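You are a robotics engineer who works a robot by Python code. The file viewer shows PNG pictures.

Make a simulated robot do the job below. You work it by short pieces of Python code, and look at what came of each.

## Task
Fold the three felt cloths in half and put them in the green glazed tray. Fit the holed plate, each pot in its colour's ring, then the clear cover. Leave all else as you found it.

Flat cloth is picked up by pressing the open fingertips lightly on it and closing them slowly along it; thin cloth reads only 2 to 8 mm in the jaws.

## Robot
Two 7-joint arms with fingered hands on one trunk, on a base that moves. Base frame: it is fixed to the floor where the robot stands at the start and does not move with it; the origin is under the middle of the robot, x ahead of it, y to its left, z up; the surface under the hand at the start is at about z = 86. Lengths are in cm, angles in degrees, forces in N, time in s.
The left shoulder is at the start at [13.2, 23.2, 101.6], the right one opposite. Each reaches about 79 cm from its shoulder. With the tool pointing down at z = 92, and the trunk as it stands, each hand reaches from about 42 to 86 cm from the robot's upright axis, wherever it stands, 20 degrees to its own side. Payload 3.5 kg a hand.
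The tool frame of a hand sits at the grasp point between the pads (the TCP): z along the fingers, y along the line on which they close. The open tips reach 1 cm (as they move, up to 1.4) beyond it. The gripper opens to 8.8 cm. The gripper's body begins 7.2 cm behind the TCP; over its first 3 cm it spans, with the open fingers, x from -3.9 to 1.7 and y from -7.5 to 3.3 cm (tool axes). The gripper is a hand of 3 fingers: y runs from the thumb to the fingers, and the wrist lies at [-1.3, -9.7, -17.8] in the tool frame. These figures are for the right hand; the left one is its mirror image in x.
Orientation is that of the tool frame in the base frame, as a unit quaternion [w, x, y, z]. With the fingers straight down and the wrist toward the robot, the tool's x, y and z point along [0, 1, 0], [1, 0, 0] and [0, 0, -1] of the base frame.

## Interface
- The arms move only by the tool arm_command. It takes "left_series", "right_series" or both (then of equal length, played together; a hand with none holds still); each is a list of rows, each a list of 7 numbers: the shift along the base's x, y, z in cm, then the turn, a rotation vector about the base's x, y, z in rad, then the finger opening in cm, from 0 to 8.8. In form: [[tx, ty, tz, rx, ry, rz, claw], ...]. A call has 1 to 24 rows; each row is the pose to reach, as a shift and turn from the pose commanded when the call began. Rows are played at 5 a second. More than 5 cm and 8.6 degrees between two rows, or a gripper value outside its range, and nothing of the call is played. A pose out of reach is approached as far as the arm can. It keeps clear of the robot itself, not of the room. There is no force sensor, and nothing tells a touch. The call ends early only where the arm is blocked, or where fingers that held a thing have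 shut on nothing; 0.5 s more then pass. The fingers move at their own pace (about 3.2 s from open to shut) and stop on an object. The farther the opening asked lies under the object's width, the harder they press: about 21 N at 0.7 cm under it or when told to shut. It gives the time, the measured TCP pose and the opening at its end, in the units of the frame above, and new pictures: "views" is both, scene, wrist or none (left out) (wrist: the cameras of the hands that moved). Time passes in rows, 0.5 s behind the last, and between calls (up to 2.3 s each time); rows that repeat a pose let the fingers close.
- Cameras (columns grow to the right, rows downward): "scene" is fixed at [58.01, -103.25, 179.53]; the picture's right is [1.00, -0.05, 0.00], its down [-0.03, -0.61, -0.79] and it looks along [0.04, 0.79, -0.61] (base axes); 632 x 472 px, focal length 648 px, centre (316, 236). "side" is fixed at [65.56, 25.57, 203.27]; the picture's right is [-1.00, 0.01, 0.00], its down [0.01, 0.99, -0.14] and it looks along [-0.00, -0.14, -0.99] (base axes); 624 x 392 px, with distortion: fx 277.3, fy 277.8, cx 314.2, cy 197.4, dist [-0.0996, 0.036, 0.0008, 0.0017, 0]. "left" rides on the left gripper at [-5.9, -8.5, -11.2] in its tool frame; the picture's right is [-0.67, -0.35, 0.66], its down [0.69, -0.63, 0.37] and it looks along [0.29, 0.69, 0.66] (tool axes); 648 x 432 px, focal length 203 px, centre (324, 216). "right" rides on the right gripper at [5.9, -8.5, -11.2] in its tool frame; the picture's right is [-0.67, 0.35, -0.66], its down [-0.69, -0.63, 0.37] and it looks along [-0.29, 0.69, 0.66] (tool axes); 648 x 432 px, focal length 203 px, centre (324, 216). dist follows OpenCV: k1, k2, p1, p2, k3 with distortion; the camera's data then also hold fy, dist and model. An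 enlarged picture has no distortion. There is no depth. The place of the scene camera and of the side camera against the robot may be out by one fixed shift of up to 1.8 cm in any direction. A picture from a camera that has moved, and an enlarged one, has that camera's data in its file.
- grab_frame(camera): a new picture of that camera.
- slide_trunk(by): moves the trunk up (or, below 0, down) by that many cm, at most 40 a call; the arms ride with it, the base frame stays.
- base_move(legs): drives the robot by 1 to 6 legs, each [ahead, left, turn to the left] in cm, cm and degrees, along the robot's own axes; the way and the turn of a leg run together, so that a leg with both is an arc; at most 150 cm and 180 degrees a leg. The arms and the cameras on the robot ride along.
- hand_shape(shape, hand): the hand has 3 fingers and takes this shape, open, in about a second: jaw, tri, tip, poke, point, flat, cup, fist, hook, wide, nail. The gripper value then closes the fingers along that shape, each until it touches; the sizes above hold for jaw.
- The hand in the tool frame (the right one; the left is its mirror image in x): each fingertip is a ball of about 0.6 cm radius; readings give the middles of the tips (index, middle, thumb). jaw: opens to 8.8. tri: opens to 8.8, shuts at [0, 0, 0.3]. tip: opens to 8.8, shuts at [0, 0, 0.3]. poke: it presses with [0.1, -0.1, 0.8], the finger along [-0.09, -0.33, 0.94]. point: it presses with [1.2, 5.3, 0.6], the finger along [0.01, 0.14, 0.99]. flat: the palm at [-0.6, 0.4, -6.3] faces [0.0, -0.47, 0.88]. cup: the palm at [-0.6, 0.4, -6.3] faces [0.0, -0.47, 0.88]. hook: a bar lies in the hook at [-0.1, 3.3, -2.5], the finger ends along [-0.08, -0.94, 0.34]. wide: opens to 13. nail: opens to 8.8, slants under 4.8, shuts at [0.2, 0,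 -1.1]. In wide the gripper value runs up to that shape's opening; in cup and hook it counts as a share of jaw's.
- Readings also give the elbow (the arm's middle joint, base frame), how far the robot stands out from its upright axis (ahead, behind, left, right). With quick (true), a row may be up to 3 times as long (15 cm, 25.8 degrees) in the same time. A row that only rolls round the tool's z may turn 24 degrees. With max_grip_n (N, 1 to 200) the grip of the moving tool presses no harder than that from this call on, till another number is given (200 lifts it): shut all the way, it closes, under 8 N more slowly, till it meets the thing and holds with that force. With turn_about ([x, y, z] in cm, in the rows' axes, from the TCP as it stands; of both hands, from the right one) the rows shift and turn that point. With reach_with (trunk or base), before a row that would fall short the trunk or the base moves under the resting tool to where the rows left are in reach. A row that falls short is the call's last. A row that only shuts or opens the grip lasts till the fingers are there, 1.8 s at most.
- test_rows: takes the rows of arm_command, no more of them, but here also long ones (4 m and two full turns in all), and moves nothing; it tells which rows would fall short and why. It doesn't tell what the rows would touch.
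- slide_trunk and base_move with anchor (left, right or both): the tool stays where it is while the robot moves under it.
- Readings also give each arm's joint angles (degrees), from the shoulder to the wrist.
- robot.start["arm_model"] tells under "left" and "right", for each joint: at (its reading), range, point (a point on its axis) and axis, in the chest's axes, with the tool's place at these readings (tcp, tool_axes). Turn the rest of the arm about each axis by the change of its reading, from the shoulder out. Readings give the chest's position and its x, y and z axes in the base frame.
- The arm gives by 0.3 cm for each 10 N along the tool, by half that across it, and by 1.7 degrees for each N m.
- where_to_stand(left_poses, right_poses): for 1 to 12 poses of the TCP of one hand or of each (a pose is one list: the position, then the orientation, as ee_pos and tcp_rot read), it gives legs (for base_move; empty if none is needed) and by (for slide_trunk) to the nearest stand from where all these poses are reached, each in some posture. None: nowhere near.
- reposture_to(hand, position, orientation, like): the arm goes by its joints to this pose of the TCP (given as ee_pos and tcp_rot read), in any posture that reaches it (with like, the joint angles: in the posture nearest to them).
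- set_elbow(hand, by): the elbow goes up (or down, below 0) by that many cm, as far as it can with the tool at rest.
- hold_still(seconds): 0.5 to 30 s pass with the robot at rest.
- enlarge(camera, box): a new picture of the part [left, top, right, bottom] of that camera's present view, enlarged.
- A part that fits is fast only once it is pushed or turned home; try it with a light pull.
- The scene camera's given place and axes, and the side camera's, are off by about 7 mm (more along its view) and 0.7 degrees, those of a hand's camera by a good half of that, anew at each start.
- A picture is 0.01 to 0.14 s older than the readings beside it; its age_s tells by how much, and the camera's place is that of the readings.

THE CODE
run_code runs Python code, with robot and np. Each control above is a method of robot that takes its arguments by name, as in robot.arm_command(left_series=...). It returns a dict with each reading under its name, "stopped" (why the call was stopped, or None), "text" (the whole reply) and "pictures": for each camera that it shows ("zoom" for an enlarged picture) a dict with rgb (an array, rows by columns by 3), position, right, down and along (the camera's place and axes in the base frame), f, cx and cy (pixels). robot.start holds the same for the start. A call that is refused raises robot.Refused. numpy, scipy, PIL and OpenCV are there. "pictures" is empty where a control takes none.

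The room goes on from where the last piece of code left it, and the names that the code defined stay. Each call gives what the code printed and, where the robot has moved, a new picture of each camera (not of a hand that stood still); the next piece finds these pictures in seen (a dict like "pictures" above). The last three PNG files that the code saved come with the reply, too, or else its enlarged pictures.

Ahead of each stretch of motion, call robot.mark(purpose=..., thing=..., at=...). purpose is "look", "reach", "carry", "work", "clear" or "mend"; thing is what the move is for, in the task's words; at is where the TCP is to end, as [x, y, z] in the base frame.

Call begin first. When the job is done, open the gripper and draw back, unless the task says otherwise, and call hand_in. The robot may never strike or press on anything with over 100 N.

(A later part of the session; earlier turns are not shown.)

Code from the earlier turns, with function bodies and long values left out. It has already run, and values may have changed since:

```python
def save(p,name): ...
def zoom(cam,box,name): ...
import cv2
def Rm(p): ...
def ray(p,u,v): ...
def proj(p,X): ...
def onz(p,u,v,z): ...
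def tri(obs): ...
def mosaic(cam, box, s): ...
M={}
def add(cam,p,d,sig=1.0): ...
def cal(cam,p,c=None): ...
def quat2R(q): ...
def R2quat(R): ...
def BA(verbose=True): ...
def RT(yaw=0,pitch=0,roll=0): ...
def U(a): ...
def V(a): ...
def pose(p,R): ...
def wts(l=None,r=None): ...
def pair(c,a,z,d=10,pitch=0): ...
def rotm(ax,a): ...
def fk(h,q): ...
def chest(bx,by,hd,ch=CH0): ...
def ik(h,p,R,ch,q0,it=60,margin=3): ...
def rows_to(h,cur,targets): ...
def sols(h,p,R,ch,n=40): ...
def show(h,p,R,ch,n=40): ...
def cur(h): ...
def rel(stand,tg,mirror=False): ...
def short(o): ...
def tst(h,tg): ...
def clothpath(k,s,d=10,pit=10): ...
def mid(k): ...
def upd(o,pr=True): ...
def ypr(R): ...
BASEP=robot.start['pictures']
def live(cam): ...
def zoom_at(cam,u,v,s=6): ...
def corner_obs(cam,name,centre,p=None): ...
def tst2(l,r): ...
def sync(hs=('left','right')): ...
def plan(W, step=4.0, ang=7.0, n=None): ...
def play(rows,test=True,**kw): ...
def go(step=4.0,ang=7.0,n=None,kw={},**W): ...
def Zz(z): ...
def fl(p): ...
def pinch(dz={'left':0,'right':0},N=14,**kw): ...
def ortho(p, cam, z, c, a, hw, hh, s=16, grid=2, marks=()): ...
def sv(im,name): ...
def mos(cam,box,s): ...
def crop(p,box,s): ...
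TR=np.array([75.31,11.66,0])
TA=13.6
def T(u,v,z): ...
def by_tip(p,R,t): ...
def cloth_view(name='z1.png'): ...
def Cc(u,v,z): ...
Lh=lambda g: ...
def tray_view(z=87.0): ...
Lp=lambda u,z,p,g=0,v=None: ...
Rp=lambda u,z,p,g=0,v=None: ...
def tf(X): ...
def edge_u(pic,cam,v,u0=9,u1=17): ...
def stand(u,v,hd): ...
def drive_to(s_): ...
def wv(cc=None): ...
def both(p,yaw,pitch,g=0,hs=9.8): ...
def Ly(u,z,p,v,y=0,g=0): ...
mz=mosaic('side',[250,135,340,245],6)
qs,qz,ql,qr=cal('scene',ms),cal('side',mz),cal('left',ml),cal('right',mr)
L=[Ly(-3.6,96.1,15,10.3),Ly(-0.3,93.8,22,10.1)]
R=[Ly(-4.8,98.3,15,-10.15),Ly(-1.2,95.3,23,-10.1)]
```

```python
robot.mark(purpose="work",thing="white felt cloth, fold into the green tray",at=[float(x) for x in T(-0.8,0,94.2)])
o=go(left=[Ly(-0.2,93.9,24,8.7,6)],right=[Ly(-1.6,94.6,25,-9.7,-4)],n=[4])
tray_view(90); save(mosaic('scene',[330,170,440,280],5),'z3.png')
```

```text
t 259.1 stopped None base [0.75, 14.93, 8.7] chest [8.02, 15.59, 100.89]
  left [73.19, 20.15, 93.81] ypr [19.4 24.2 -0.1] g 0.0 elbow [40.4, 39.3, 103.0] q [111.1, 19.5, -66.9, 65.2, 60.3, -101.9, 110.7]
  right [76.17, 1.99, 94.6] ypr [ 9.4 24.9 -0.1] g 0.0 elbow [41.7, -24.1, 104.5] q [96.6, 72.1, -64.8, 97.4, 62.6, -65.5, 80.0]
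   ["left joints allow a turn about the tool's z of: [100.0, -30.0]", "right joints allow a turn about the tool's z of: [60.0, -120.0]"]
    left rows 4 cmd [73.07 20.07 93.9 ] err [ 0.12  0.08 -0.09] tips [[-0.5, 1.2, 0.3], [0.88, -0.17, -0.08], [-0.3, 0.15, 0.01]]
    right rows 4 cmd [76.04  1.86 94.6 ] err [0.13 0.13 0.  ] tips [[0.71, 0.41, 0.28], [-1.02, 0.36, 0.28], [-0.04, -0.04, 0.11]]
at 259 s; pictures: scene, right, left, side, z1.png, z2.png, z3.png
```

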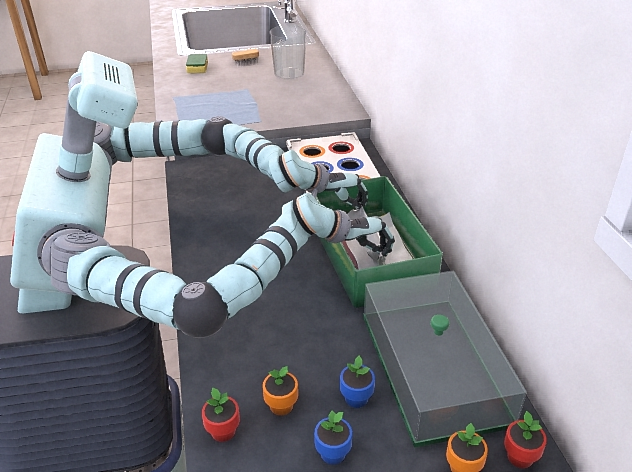

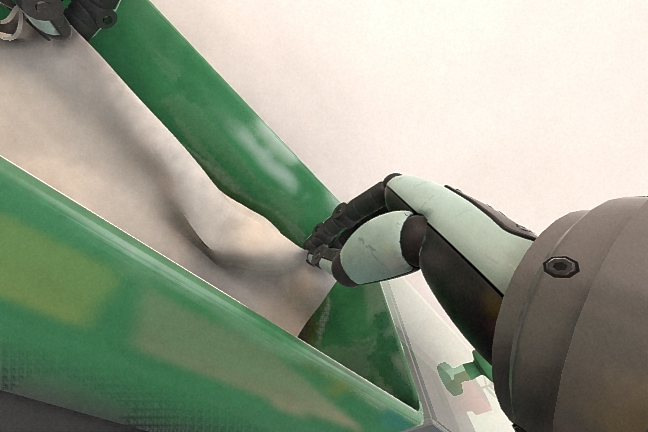

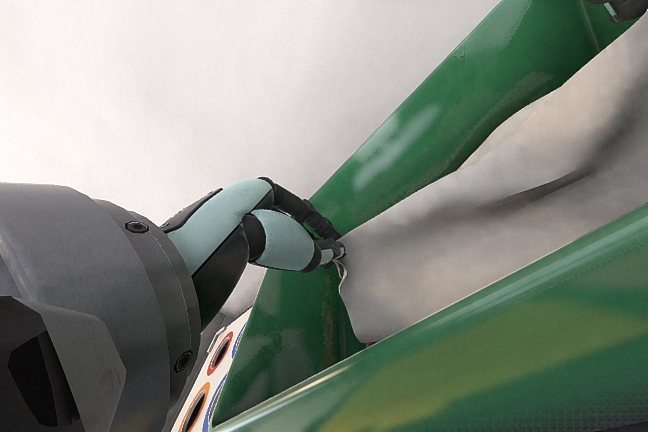

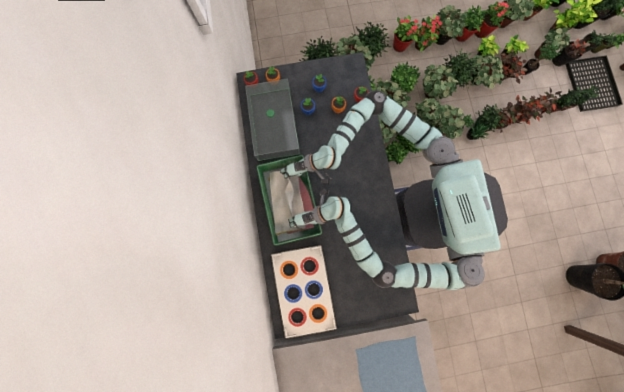

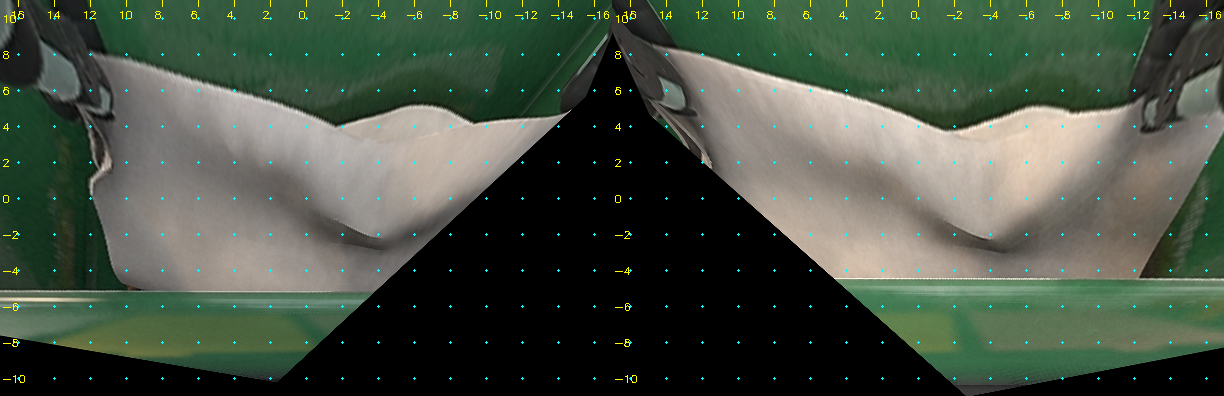

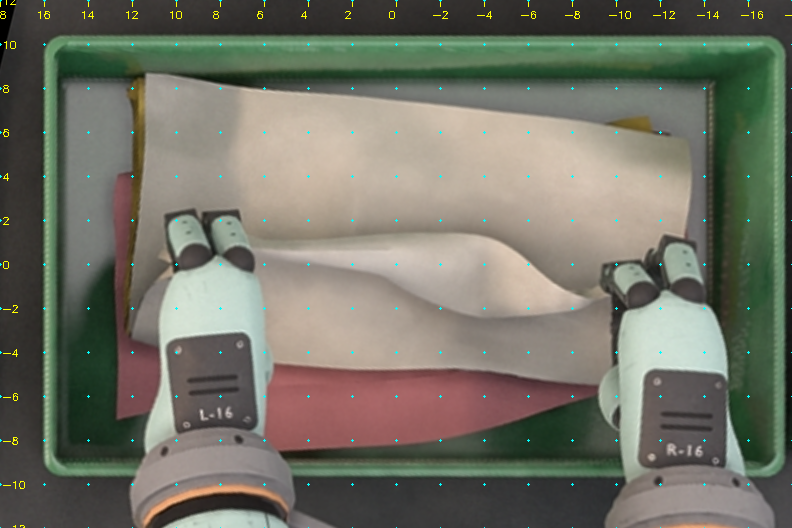

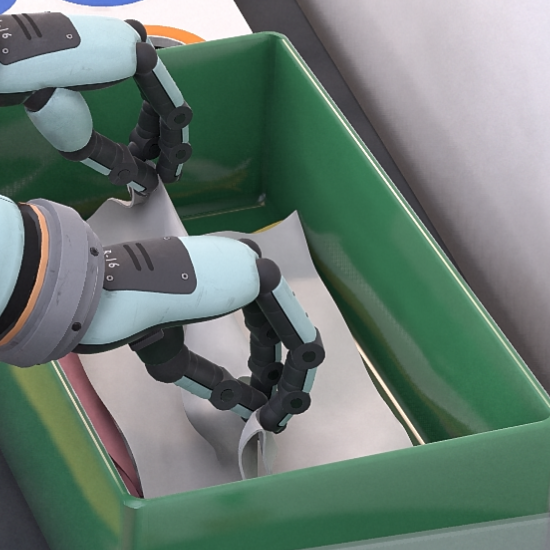

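```python
robot.mark(purpose="work",thing="white felt cloth, fold into the green tray",at=[float(x) for x in T(5.2,0,92.2)])
L=[Ly(3.0,93.8,24,8.9,-4),Ly(5.7,93.2,23,9.0,-9),Ly(5.6,92.1,22,9.1,-9)]
R=[Ly(1.8,93.9,24,-9.8,0),Ly(4.4,92.9,23,-9.9,2),Ly(4.6,92.1,22,-9.9,2)]
o=go(left=L,right=R,n=[4,4,2])
tray_view(89); save(mosaic('scene',[340,175,440,275],5.5),'z3.png')
```

```text
t 261.7 stopped None base [0.75, 14.93, 8.7] chest [8.05, 15.62, 100.89]
  left [78.73, 21.93, 92.02] ypr [ 4.5 22.1  0.2] g 0.0 elbow [40.5, 40.3, 102.4] q [109.5, 20.9, -66.6, 52.6, 56.3, -71.2, 81.1]
  right [82.23, 3.2, 92.1] ypr [15.4 22.1  0.1] g 0.0 elbow [44.4, -19.9, 102.9] q [97.3, 62.2, -65.6, 75.7, 69.7, -52.4, 56.5]
   ["left joints allow a turn about the tool's z of: [60.0, -30.0]", "right joints allow a turn about the tool's z of: [90.0, -60.0]"]
    left rows 10 cmd [78.61 21.82 92.1 ] err [ 0.12  0.11 -0.08] tips [[-0.5, 1.2, 0.3], [0.88, -0.17, -0.08], [-0.27, 0.11, 0.14]]
    right rows 10 cmd [82.11  3.12 92.1 ] err [0.12 0.08 0.  ] tips [[0.71, 0.41, 0.28], [-1.02, 0.36, 0.28], [-0.04, -0.04, 0.11]]
at 262 s; pictures: scene, right, left, side, z1.png, z2.png, z3.png
```

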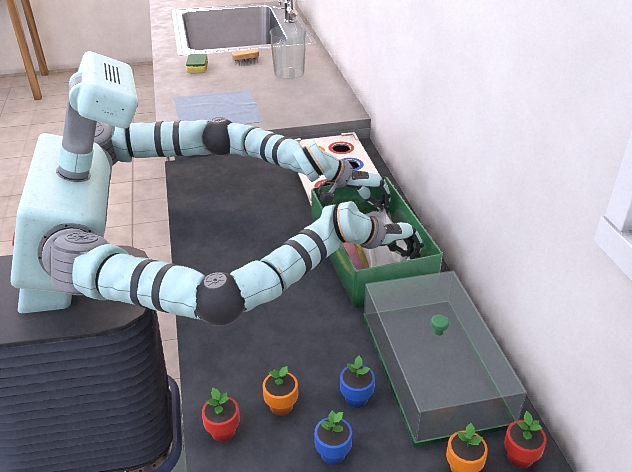

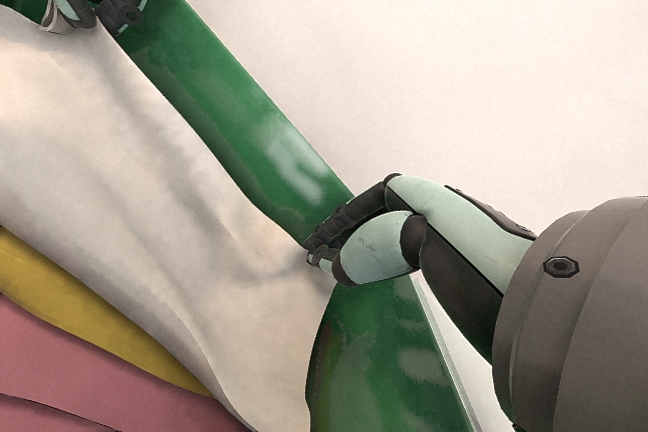

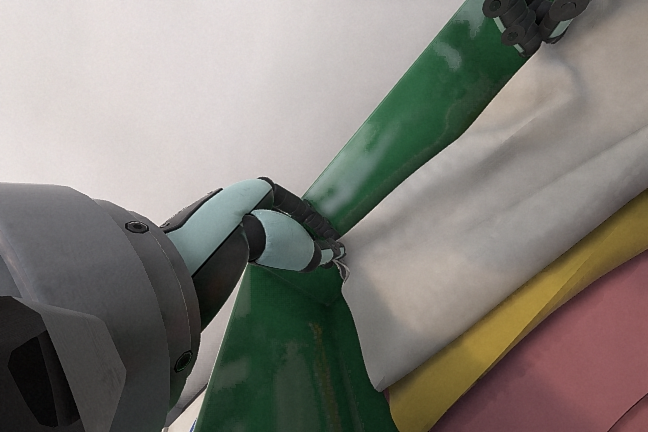

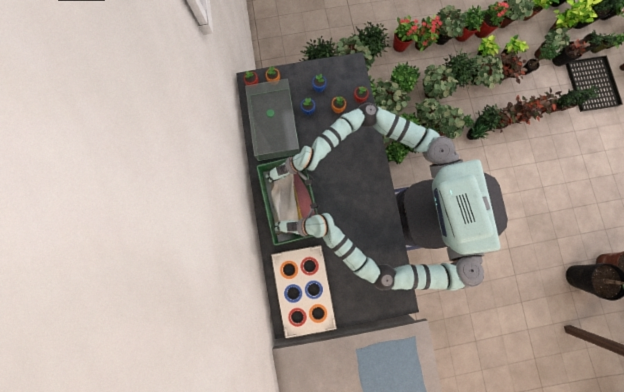

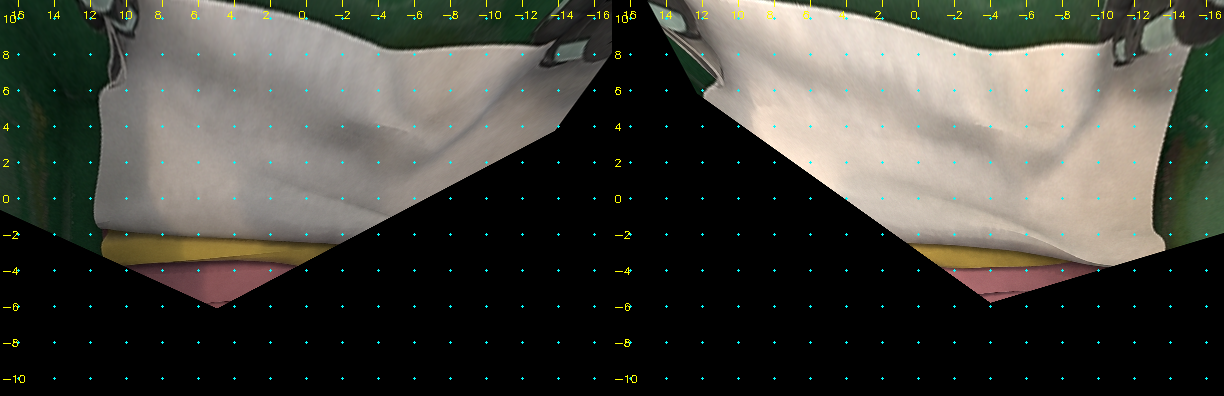

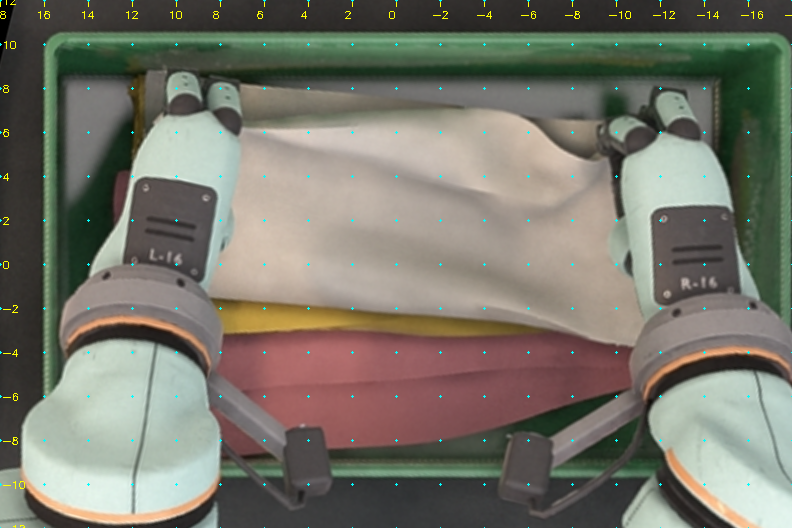

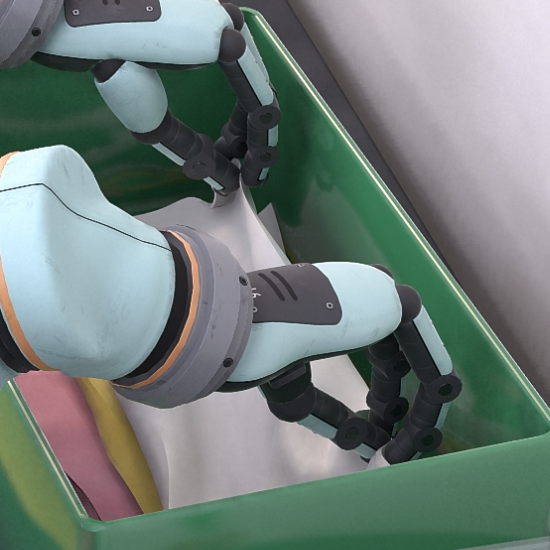

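```python
robot.mark(purpose="work",thing="white felt cloth, fold into the green tray",at=[float(x) for x in T(3,0,90.8)])
L=[Ly(4.2,91.5,20,9.3,-8),Ly(2.7,90.4,18,9.6,-6)]
R=[Ly(3.9,91.9,21,-10.0,2),Ly(3.2,91.5,19,-10.2,2)]
o=go(left=L,right=R,n=[3,4])
tray_view(89); save(mosaic('scene',[340,175,440,275],5.5),'z3.png')
```

```text
t 264.0 stopped None base [0.75, 14.93, 8.7] chest [8.07, 15.62, 100.86]
  left [75.79, 21.7, 90.32] ypr [ 7.3 18.   0.3] g 0.0 elbow [40.4, 41.4, 102.2] q [108.7, 23.0, -67.9, 60.4, 61.6, -81.0, 89.5]
  right [80.98, 2.68, 91.53] ypr [15.4 19.2  0.1] g 0.0 elbow [44.0, -20.6, 103.1] q [97.2, 63.8, -65.7, 77.9, 73.3, -55.2, 56.4]
   ["left joints allow a turn about the tool's z of: [70.0, -40.0]", "right joints allow a turn about the tool's z of: [100.0, -70.0]"]
    left rows 7 cmd [75.68 21.63 90.4 ] err [ 0.11  0.07 -0.08] tips [[-0.5, 1.2, 0.3], [0.88, -0.17, -0.08], [-0.27, 0.11, 0.14]]
    right rows 7 cmd [80.82  2.5  91.5 ] err [0.16 0.18 0.03] tips [[0.71, 0.41, 0.28], [-1.02, 0.36, 0.28], [-0.04, -0.04, 0.11]]
at 266 s; pictures: scene, right, left, side, z1.png, z2.png, z3.png
```

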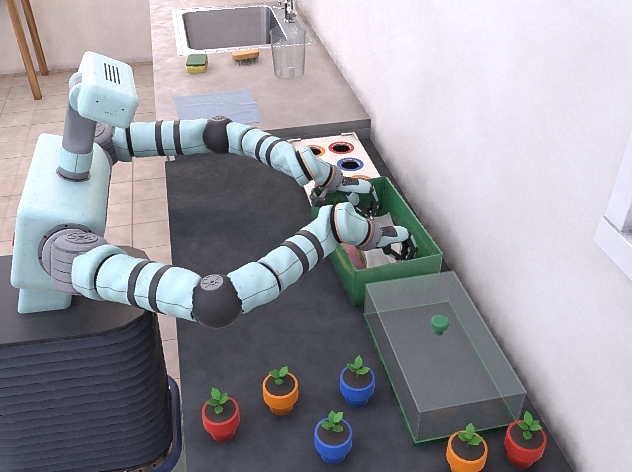

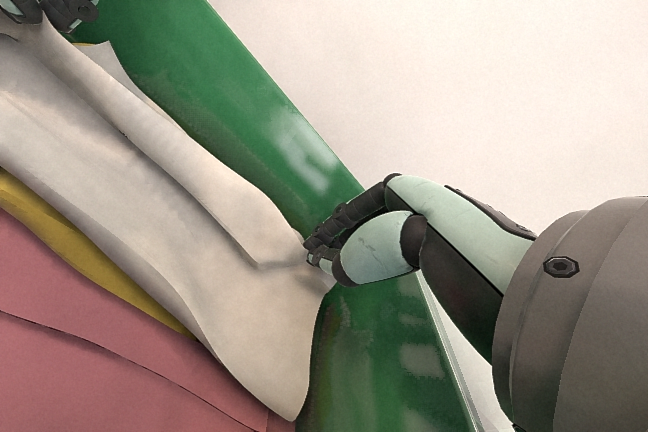

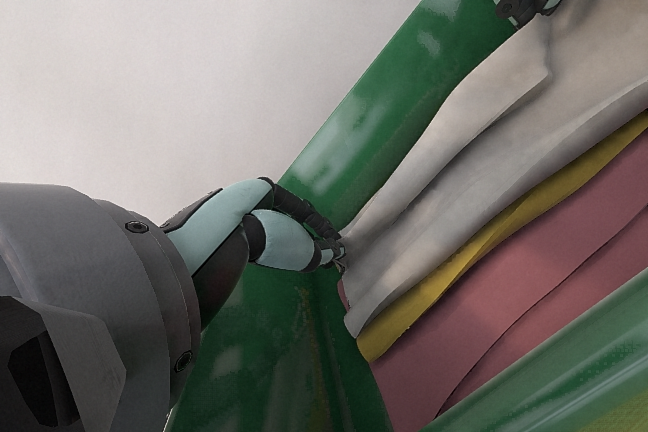

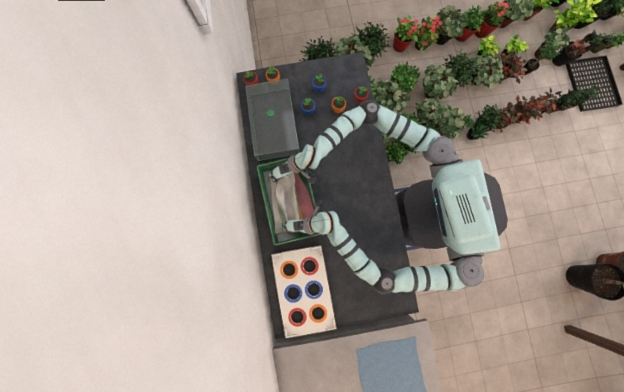

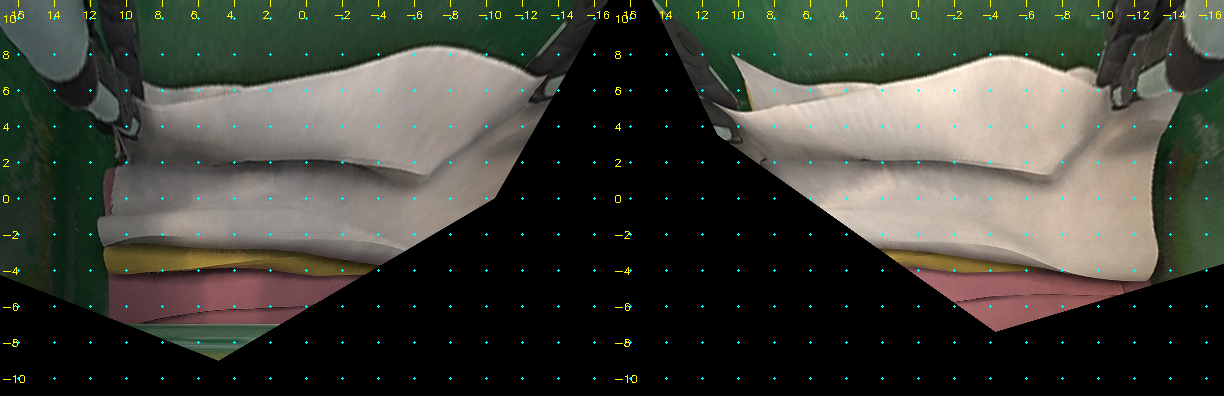

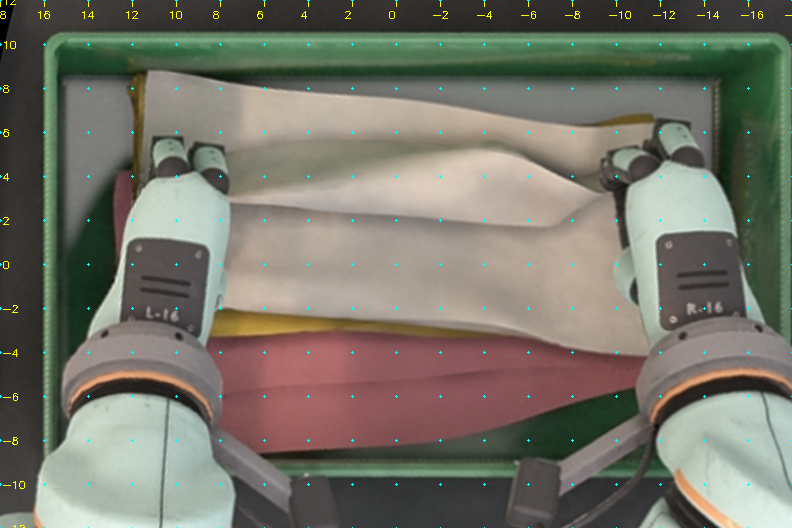

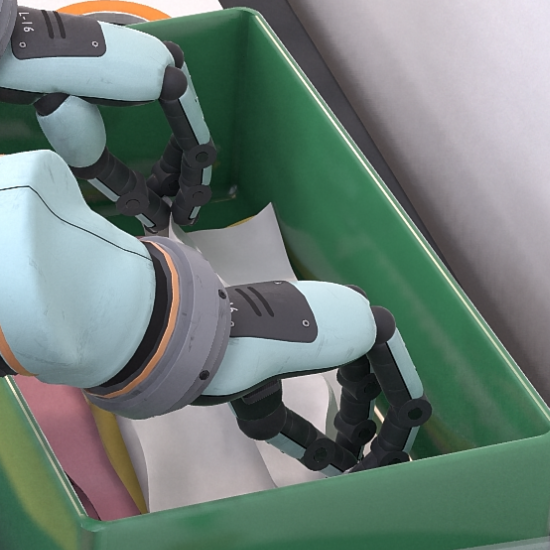

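```python
robot.mark(purpose="work",thing="white felt cloth, fold into the green tray",at=[float(x) for x in T(4.5,0,90.3)])
L=[Ly(2.4,89.55,16,9.8,-5),Ly(4.7,89.45,16,10.0,-4)]
R=[Ly(3.3,91.4,19,-10.2,2),Ly(4.3,91.2,19,-10.3,2)]
o=go(left=L,right=R,n=[3,6])
tray_view(88.5); save(mosaic('scene',[340,175,440,275],5.5),'z3.png')
```

```text
t 267.8 stopped None base [0.75, 14.93, 8.7] chest [8.07, 15.62, 100.86]
  left [77.64, 22.53, 89.38] ypr [ 9.5 16.3  0.4] g 0.0 elbow [40.5, 39.4, 101.9] q [109.4, 19.1, -67.4, 49.9, 61.9, -77.4, 84.6]
  right [82.07, 2.78, 91.24] ypr [15.4 19.2  0.1] g 0.0 elbow [44.5, -19.7, 102.8] q [97.4, 61.8, -65.6, 74.0, 73.8, -54.0, 53.7]
   ["left joints allow a turn about the tool's z of: [60.0, -30.0]", "right joints allow a turn about the tool's z of: [90.0, -60.0]"]
    left rows 9 cmd [77.53 22.48 89.45] err [ 0.11  0.05 -0.07] tips [[-0.41, 1.2, 0.35], [0.88, -0.17, -0.08], [-0.28, 0.14, 0.13]]
    right rows 9 cmd [81.91  2.66 91.2 ] err [0.16 0.12 0.04] tips [[0.71, 0.41, 0.28], [-1.02, 0.36, 0.28], [-0.04, -0.04, 0.11]]
at 270 s; pictures: scene, right, left, side, z1.png, z2.png, z3.png
```

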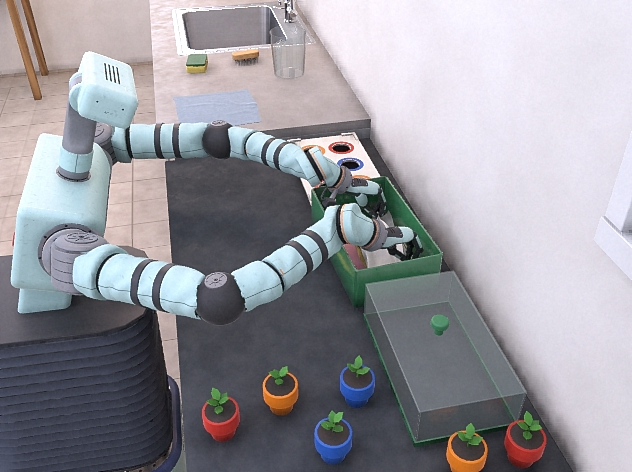

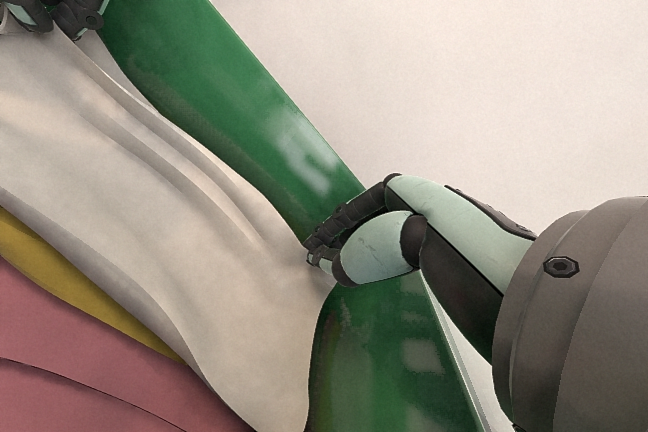

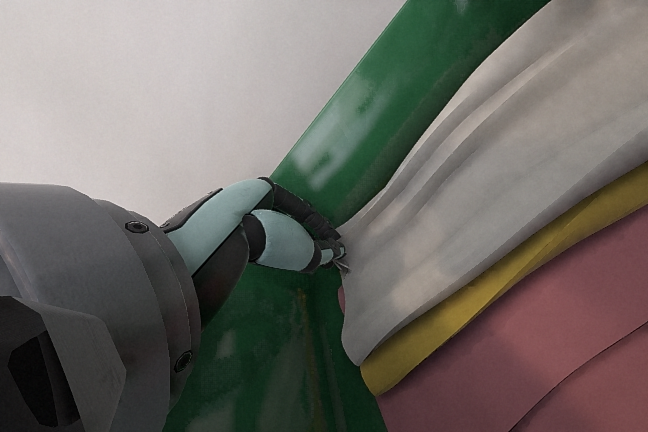

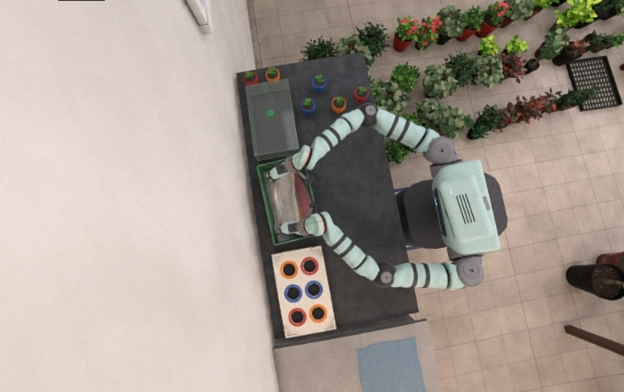

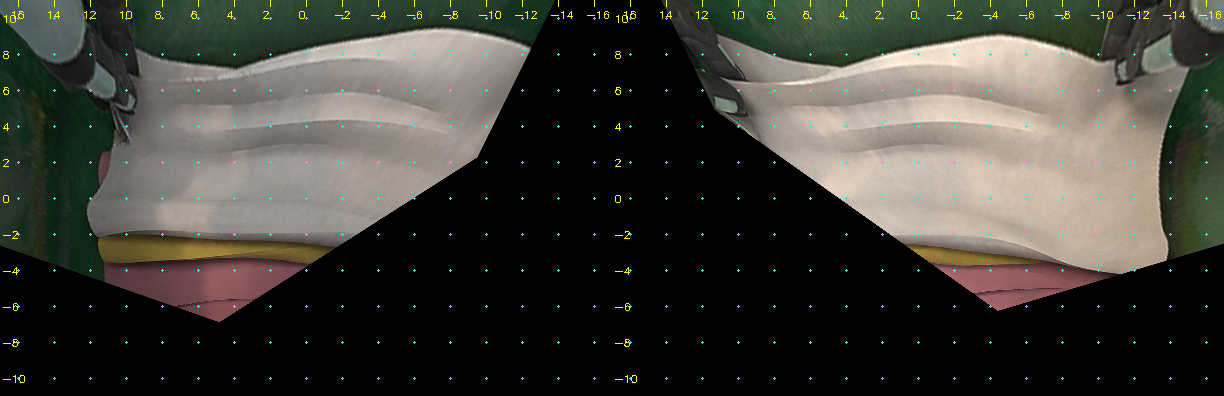

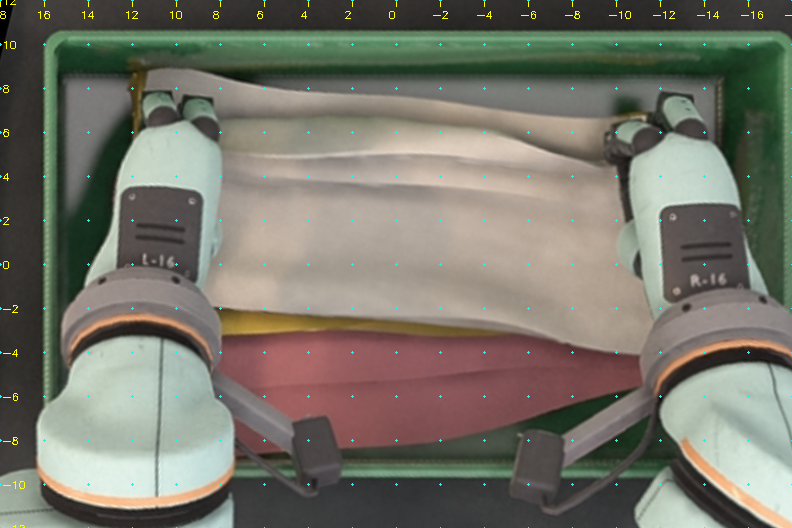

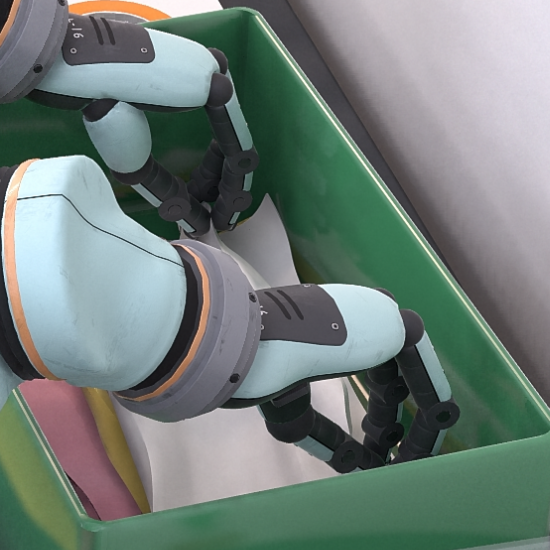

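```python
robot.mark(purpose="work",thing="white felt cloth, fold into the green tray",at=[float(x) for x in T(5.2,0,90.3)])
o=go(left=[Ly(5.4,89.5,16,10.1,-4)],right=[Ly(5.0,91.15,19,-10.3,2)],n=[2])
robot.mark(purpose="clear",thing="white felt cloth",at=[float(x) for x in T(2,0,101)])
L=[Ly(5.0,89.85,12,10.1,-3,2.4),Ly(4.7,92.5,13,10.1,-2,2.7),Ly(2,101,16,10.3,0,2.7)]
R=[Ly(4.8,91.4,15,-10.3,2,2.2),Ly(4.5,94,15,-10.3,1,2.6),Ly(2,102,18,-10.5,0,2.6)]
o=go(left=L,right=R,n=[6,3,4])
tray_view(88.5); save(mosaic('scene',[330,175,440,285],5),'z3.png')
```

```text
t 271.3 stopped None base [0.75, 14.93, 8.7] chest [8.07, 15.62, 100.86]
  left [78.32, 22.83, 89.38] ypr [ 9.5 16.3  0.3] g 0.0 elbow [40.5, 38.8, 102.0] q [109.7, 18.1, -67.3, 46.6, 61.7, -75.4, 82.2]
  right [82.72, 2.93, 91.15] ypr [15.4 19.2  0.1] g 0.0 elbow [44.8, -19.0, 102.7] q [97.6, 60.4, -65.6, 71.5, 74.2, -53.4, 52.0]
   ["left joints allow a turn about the tool's z of: [50.0, -20.0]", "right joints allow a turn about the tool's z of: [90.0, -60.0]"]
    left rows 2 cmd [78.18 22.75 89.5 ] err [ 0.14  0.08 -0.12] tips [[-0.41, 1.2, 0.35], [0.88, -0.17, -0.08], [-0.28, 0.14, 0.13]]
    right rows 2 cmd [82.59  2.82 91.15] err [0.13 0.11 0.  ] tips [[0.71, 0.41, 0.28], [-1.02, 0.36, 0.28], [-0.04, -0.04, 0.11]]
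t 274.4 stopped None base [0.74, 14.94, 8.7] chest [7.97, 15.6, 100.94]
  left [74.9, 22.22, 100.97] ypr [13.8 16.3  0.1] g 2.7 elbow [39.8, 38.9, 108.0] q [119.4, 21.2, -62.6, 51.7, 72.7, -93.9, 88.8]
  right [79.84, 2.0, 101.98] ypr [13.3 17.8 -0.1] g 2.45 elbow [43.7, -19.7, 108.2] q [108.8, 64.9, -64.8, 74.2, 86.7, -69.0, 54.5]
   ["left joints allow a turn about the tool's z of: [70.0, -20.0]", "right joints allow a turn about the tool's z of: [90.0, -60.0]"]
    left rows 13 cmd [ 74.83  22.14 101.  ] err [ 0.07  0.08 -0.03] tips [[-0.52, 1.88, 0.42], [1.05, 1.98, 0.4], [0.0, -1.99, 0.24]]
    right rows 13 cmd [ 79.72   1.92 102.  ] err [ 0.12  0.08 -0.02] tips [[0.56, 1.91, 0.38], [-0.9, 1.91, 0.32], [-0.01, -1.98, 0.36]]
at 274 s; pictures: scene, right, left, side, z1.png, z2.png, z3.png
```

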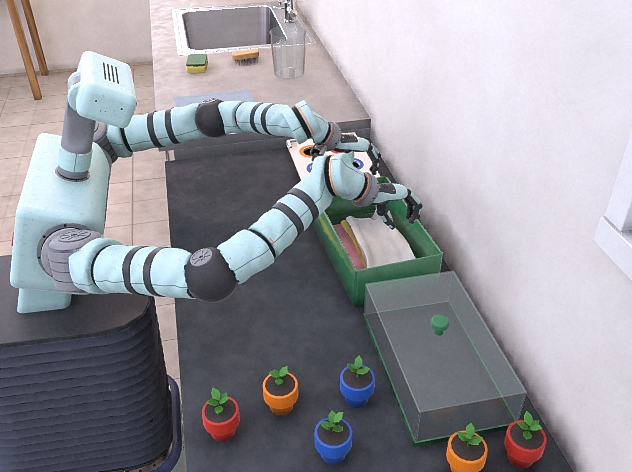

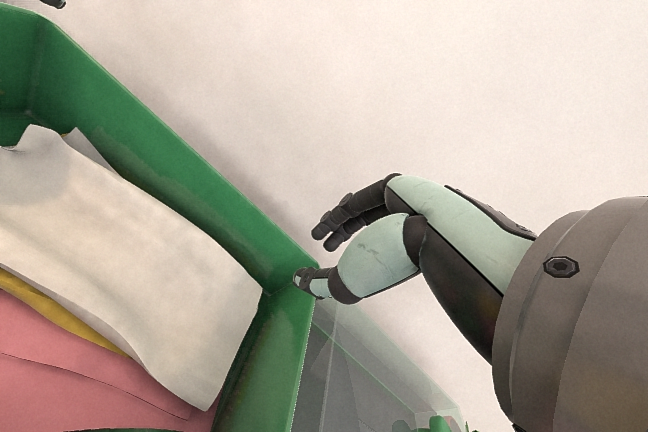

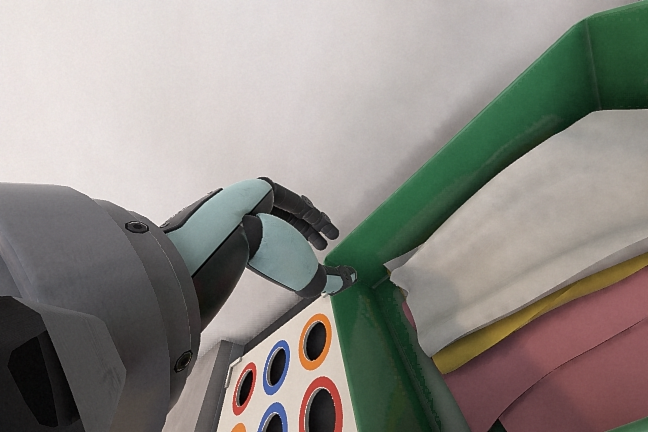

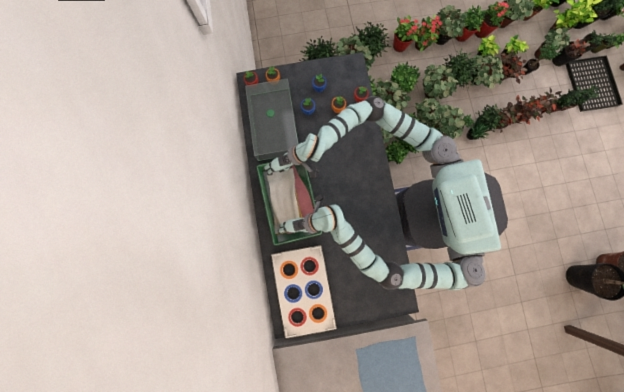

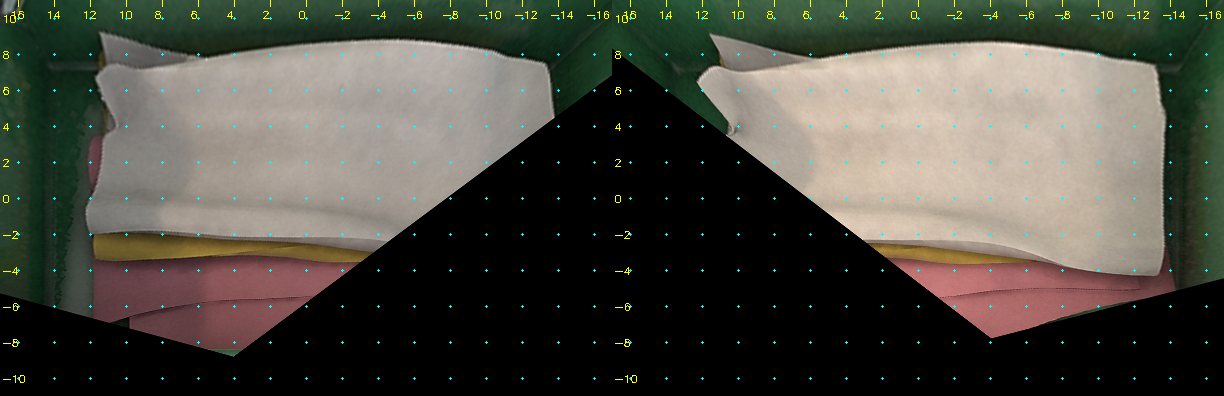

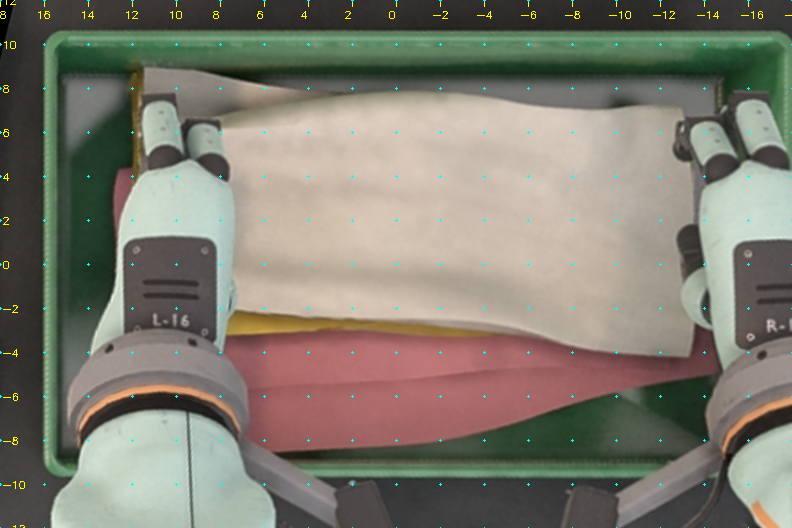

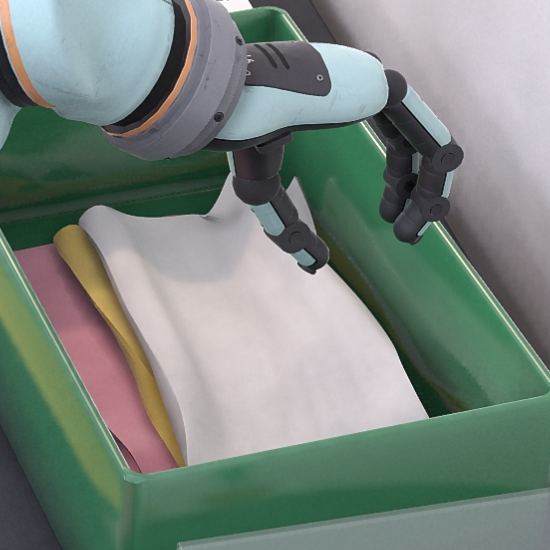

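```python
zl=zoom_at('left',398,288,6); zr=zoom_at('right',50,145,6); zs=zoom_at('scene',378,212,6)
save(zl,'z1.png'); save(zr,'z2.png'); save(zs,'z3.png')
```

```text
at 274 s; pictures: z1.png, z2.png, z3.png
```

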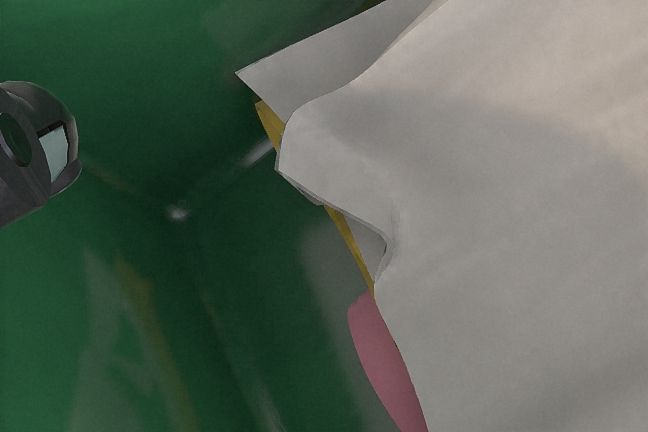

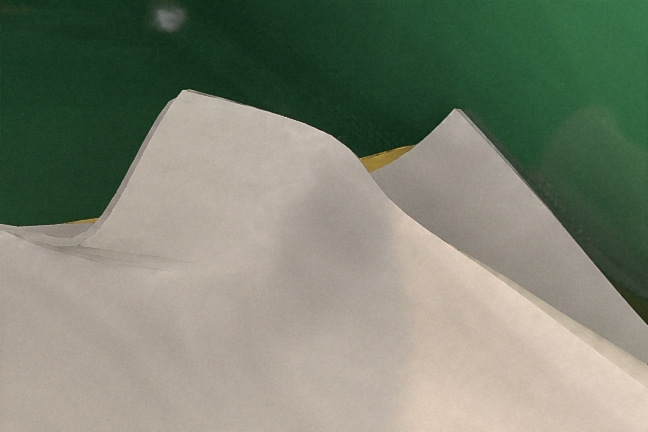

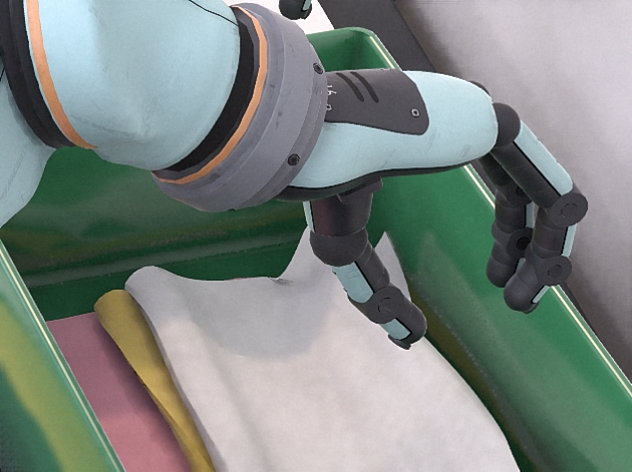

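```python
ql,qr,qs=cal('left',zl),cal('right',zr),cal('scene',zs)
for nm,ob in [('peak',[(ql,278,168),(qr,183,92),(qs,308,229)]),('lowcorner',[(ql,237,72),(qr,457,109),(qs,385,232)]),('notch',[(ql,386,245),(qr,80,243),(qs,280,279)])]:
    X,e=tri(ob); print(nm,tf(X).round(2),e.round(2))
for z in(87.3,87.7,88.2): print(z,tf(onz(ql,320,204,z)).round(2))
```

```text
peak [ 5.51 11.21 89.79] [0.11 0.05 0.08]
lowcorner [ 8.84 11.28 88.85] [0.05 0.05 0.02]
notch [ 4.23 10.69 87.9 ] [0.07 0.04 0.04]
87.3 [ 6.25 11.64 87.3 ]
87.7 [ 5.97 11.51 87.7 ]
88.2 [ 5.62 11.35 88.2 ]
at 274 s; pictures: none, as the robot has not moved
```

```python
PC=np.array([69.7,47.8,0]); PA=10.8
u,v=proj(cal('side',BASEP['side']),PC+Zz(87.7))[0]
mz=mosaic('side',[int(u-40),int(v-52),int(u+40),int(v+52)],6)
sv(ortho(mz,'side',87.7,PC,PA,19,12,s=26,grid=1),'z1.png')
sv(np.vstack([ortho(M['L2'],'left',87.7,PC,PA,19,12,s=24,grid=1),ortho(M['R2'],'right',87.7,PC,PA,19,12,s=24,grid=1)]),'z2.png')
save(mosaic('scene',[280,120,400,215],6),'z3.png')
```

```text
at 274 s; pictures: z1.png, z2.png, z3.png
```

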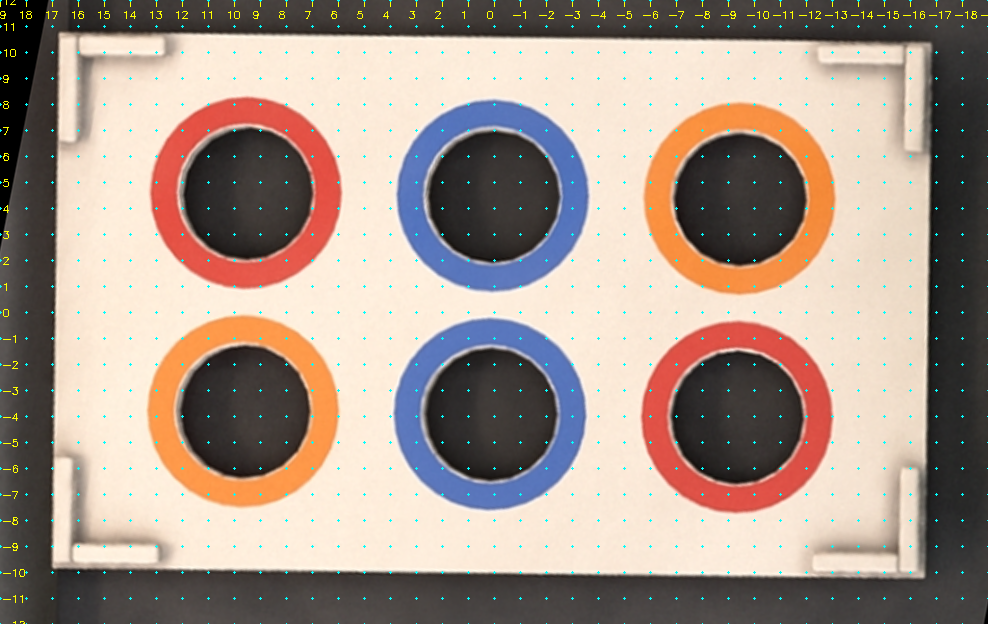

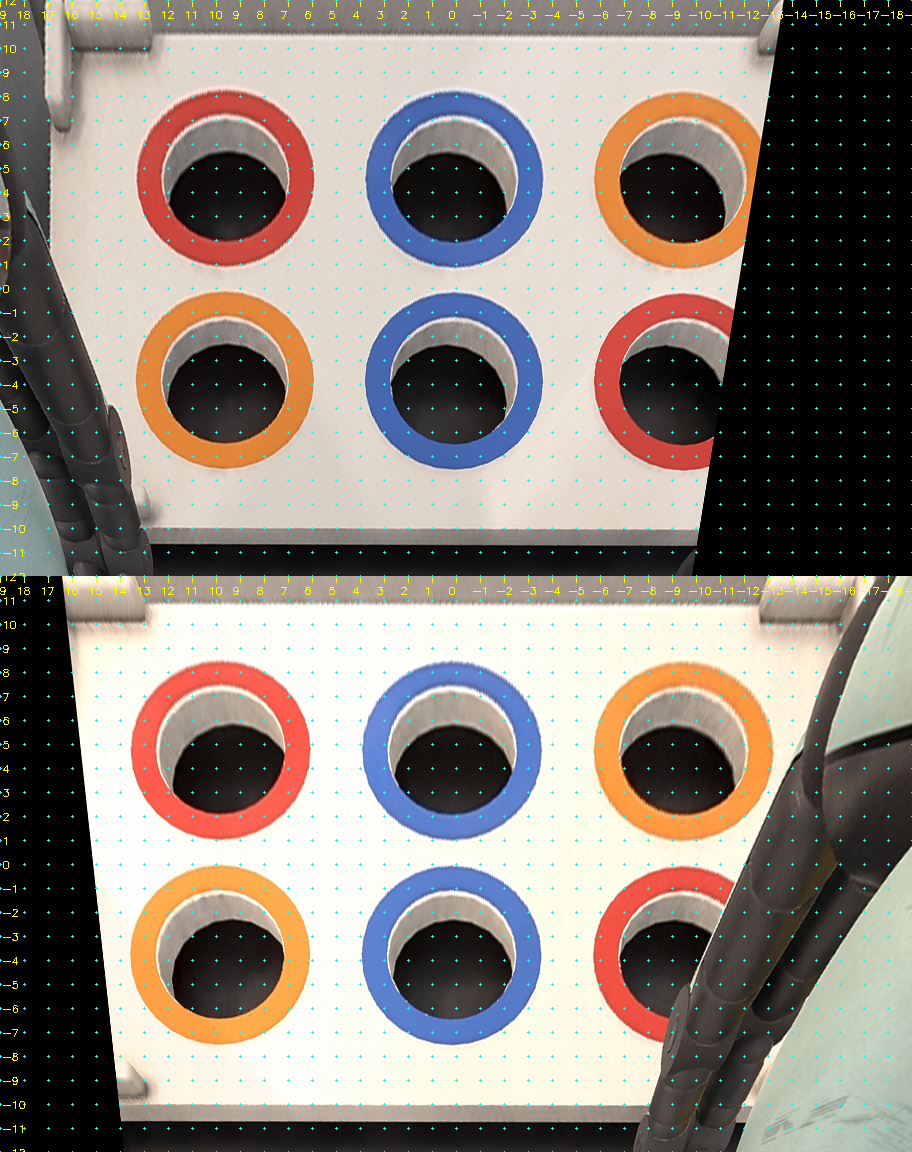

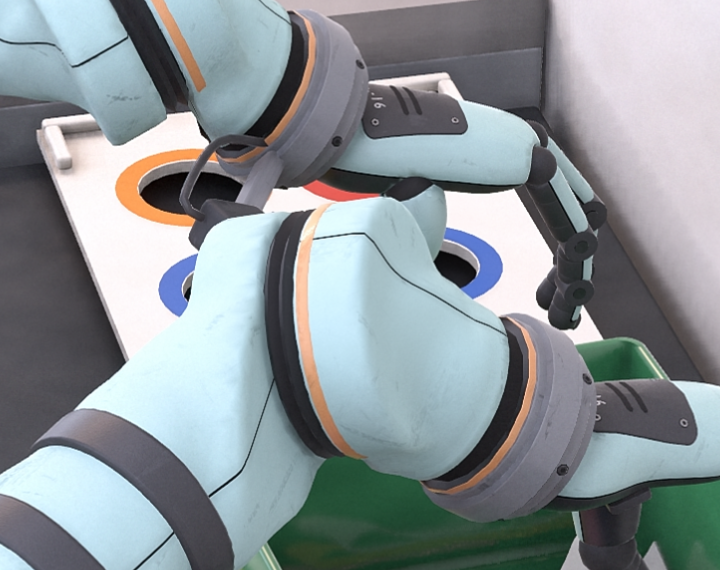

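```python
mzT=mosaic('side',[250,148,330,252],6); msT=mosaic('scene',[300,168,450,290],4)
mlT=mosaic('left',[260,0,648,432],2); mrT=mosaic('right',[0,0,390,432],2)
def box(im,s,hw,hh,a_,b_,col=(255,0,0)):
    W,H=im.shape[1],im.shape[0]
    cv2.rectangle(im,(int(round(W/2-a_*s)),int(round(H/2-b_*s))),(int(round(W/2+a_*s)),int(round(H/2+b_*s))),col,1); return im
s=26
sv(box(ortho(mzT,'side',95.7,TR,TA,18,11.5,s=s,grid=1),s,18,11.5,16,9.5),'z1.png')
sv(box(ortho(msT,'scene',95.7,TR,TA,18,11.5,s=s,grid=1),s,18,11.5,16,9.5),'z2.png')
sv(np.vstack([box(ortho(m_,cm,95.7,TR,TA,18,11.5,s=s,grid=1),s,18,11.5,16,9.5) for m_,cm in((mlT,'left'),(mrT,'right'))]),'z3.png')
```

```text
at 274 s; pictures: z1.png, z2.png, z3.png
```

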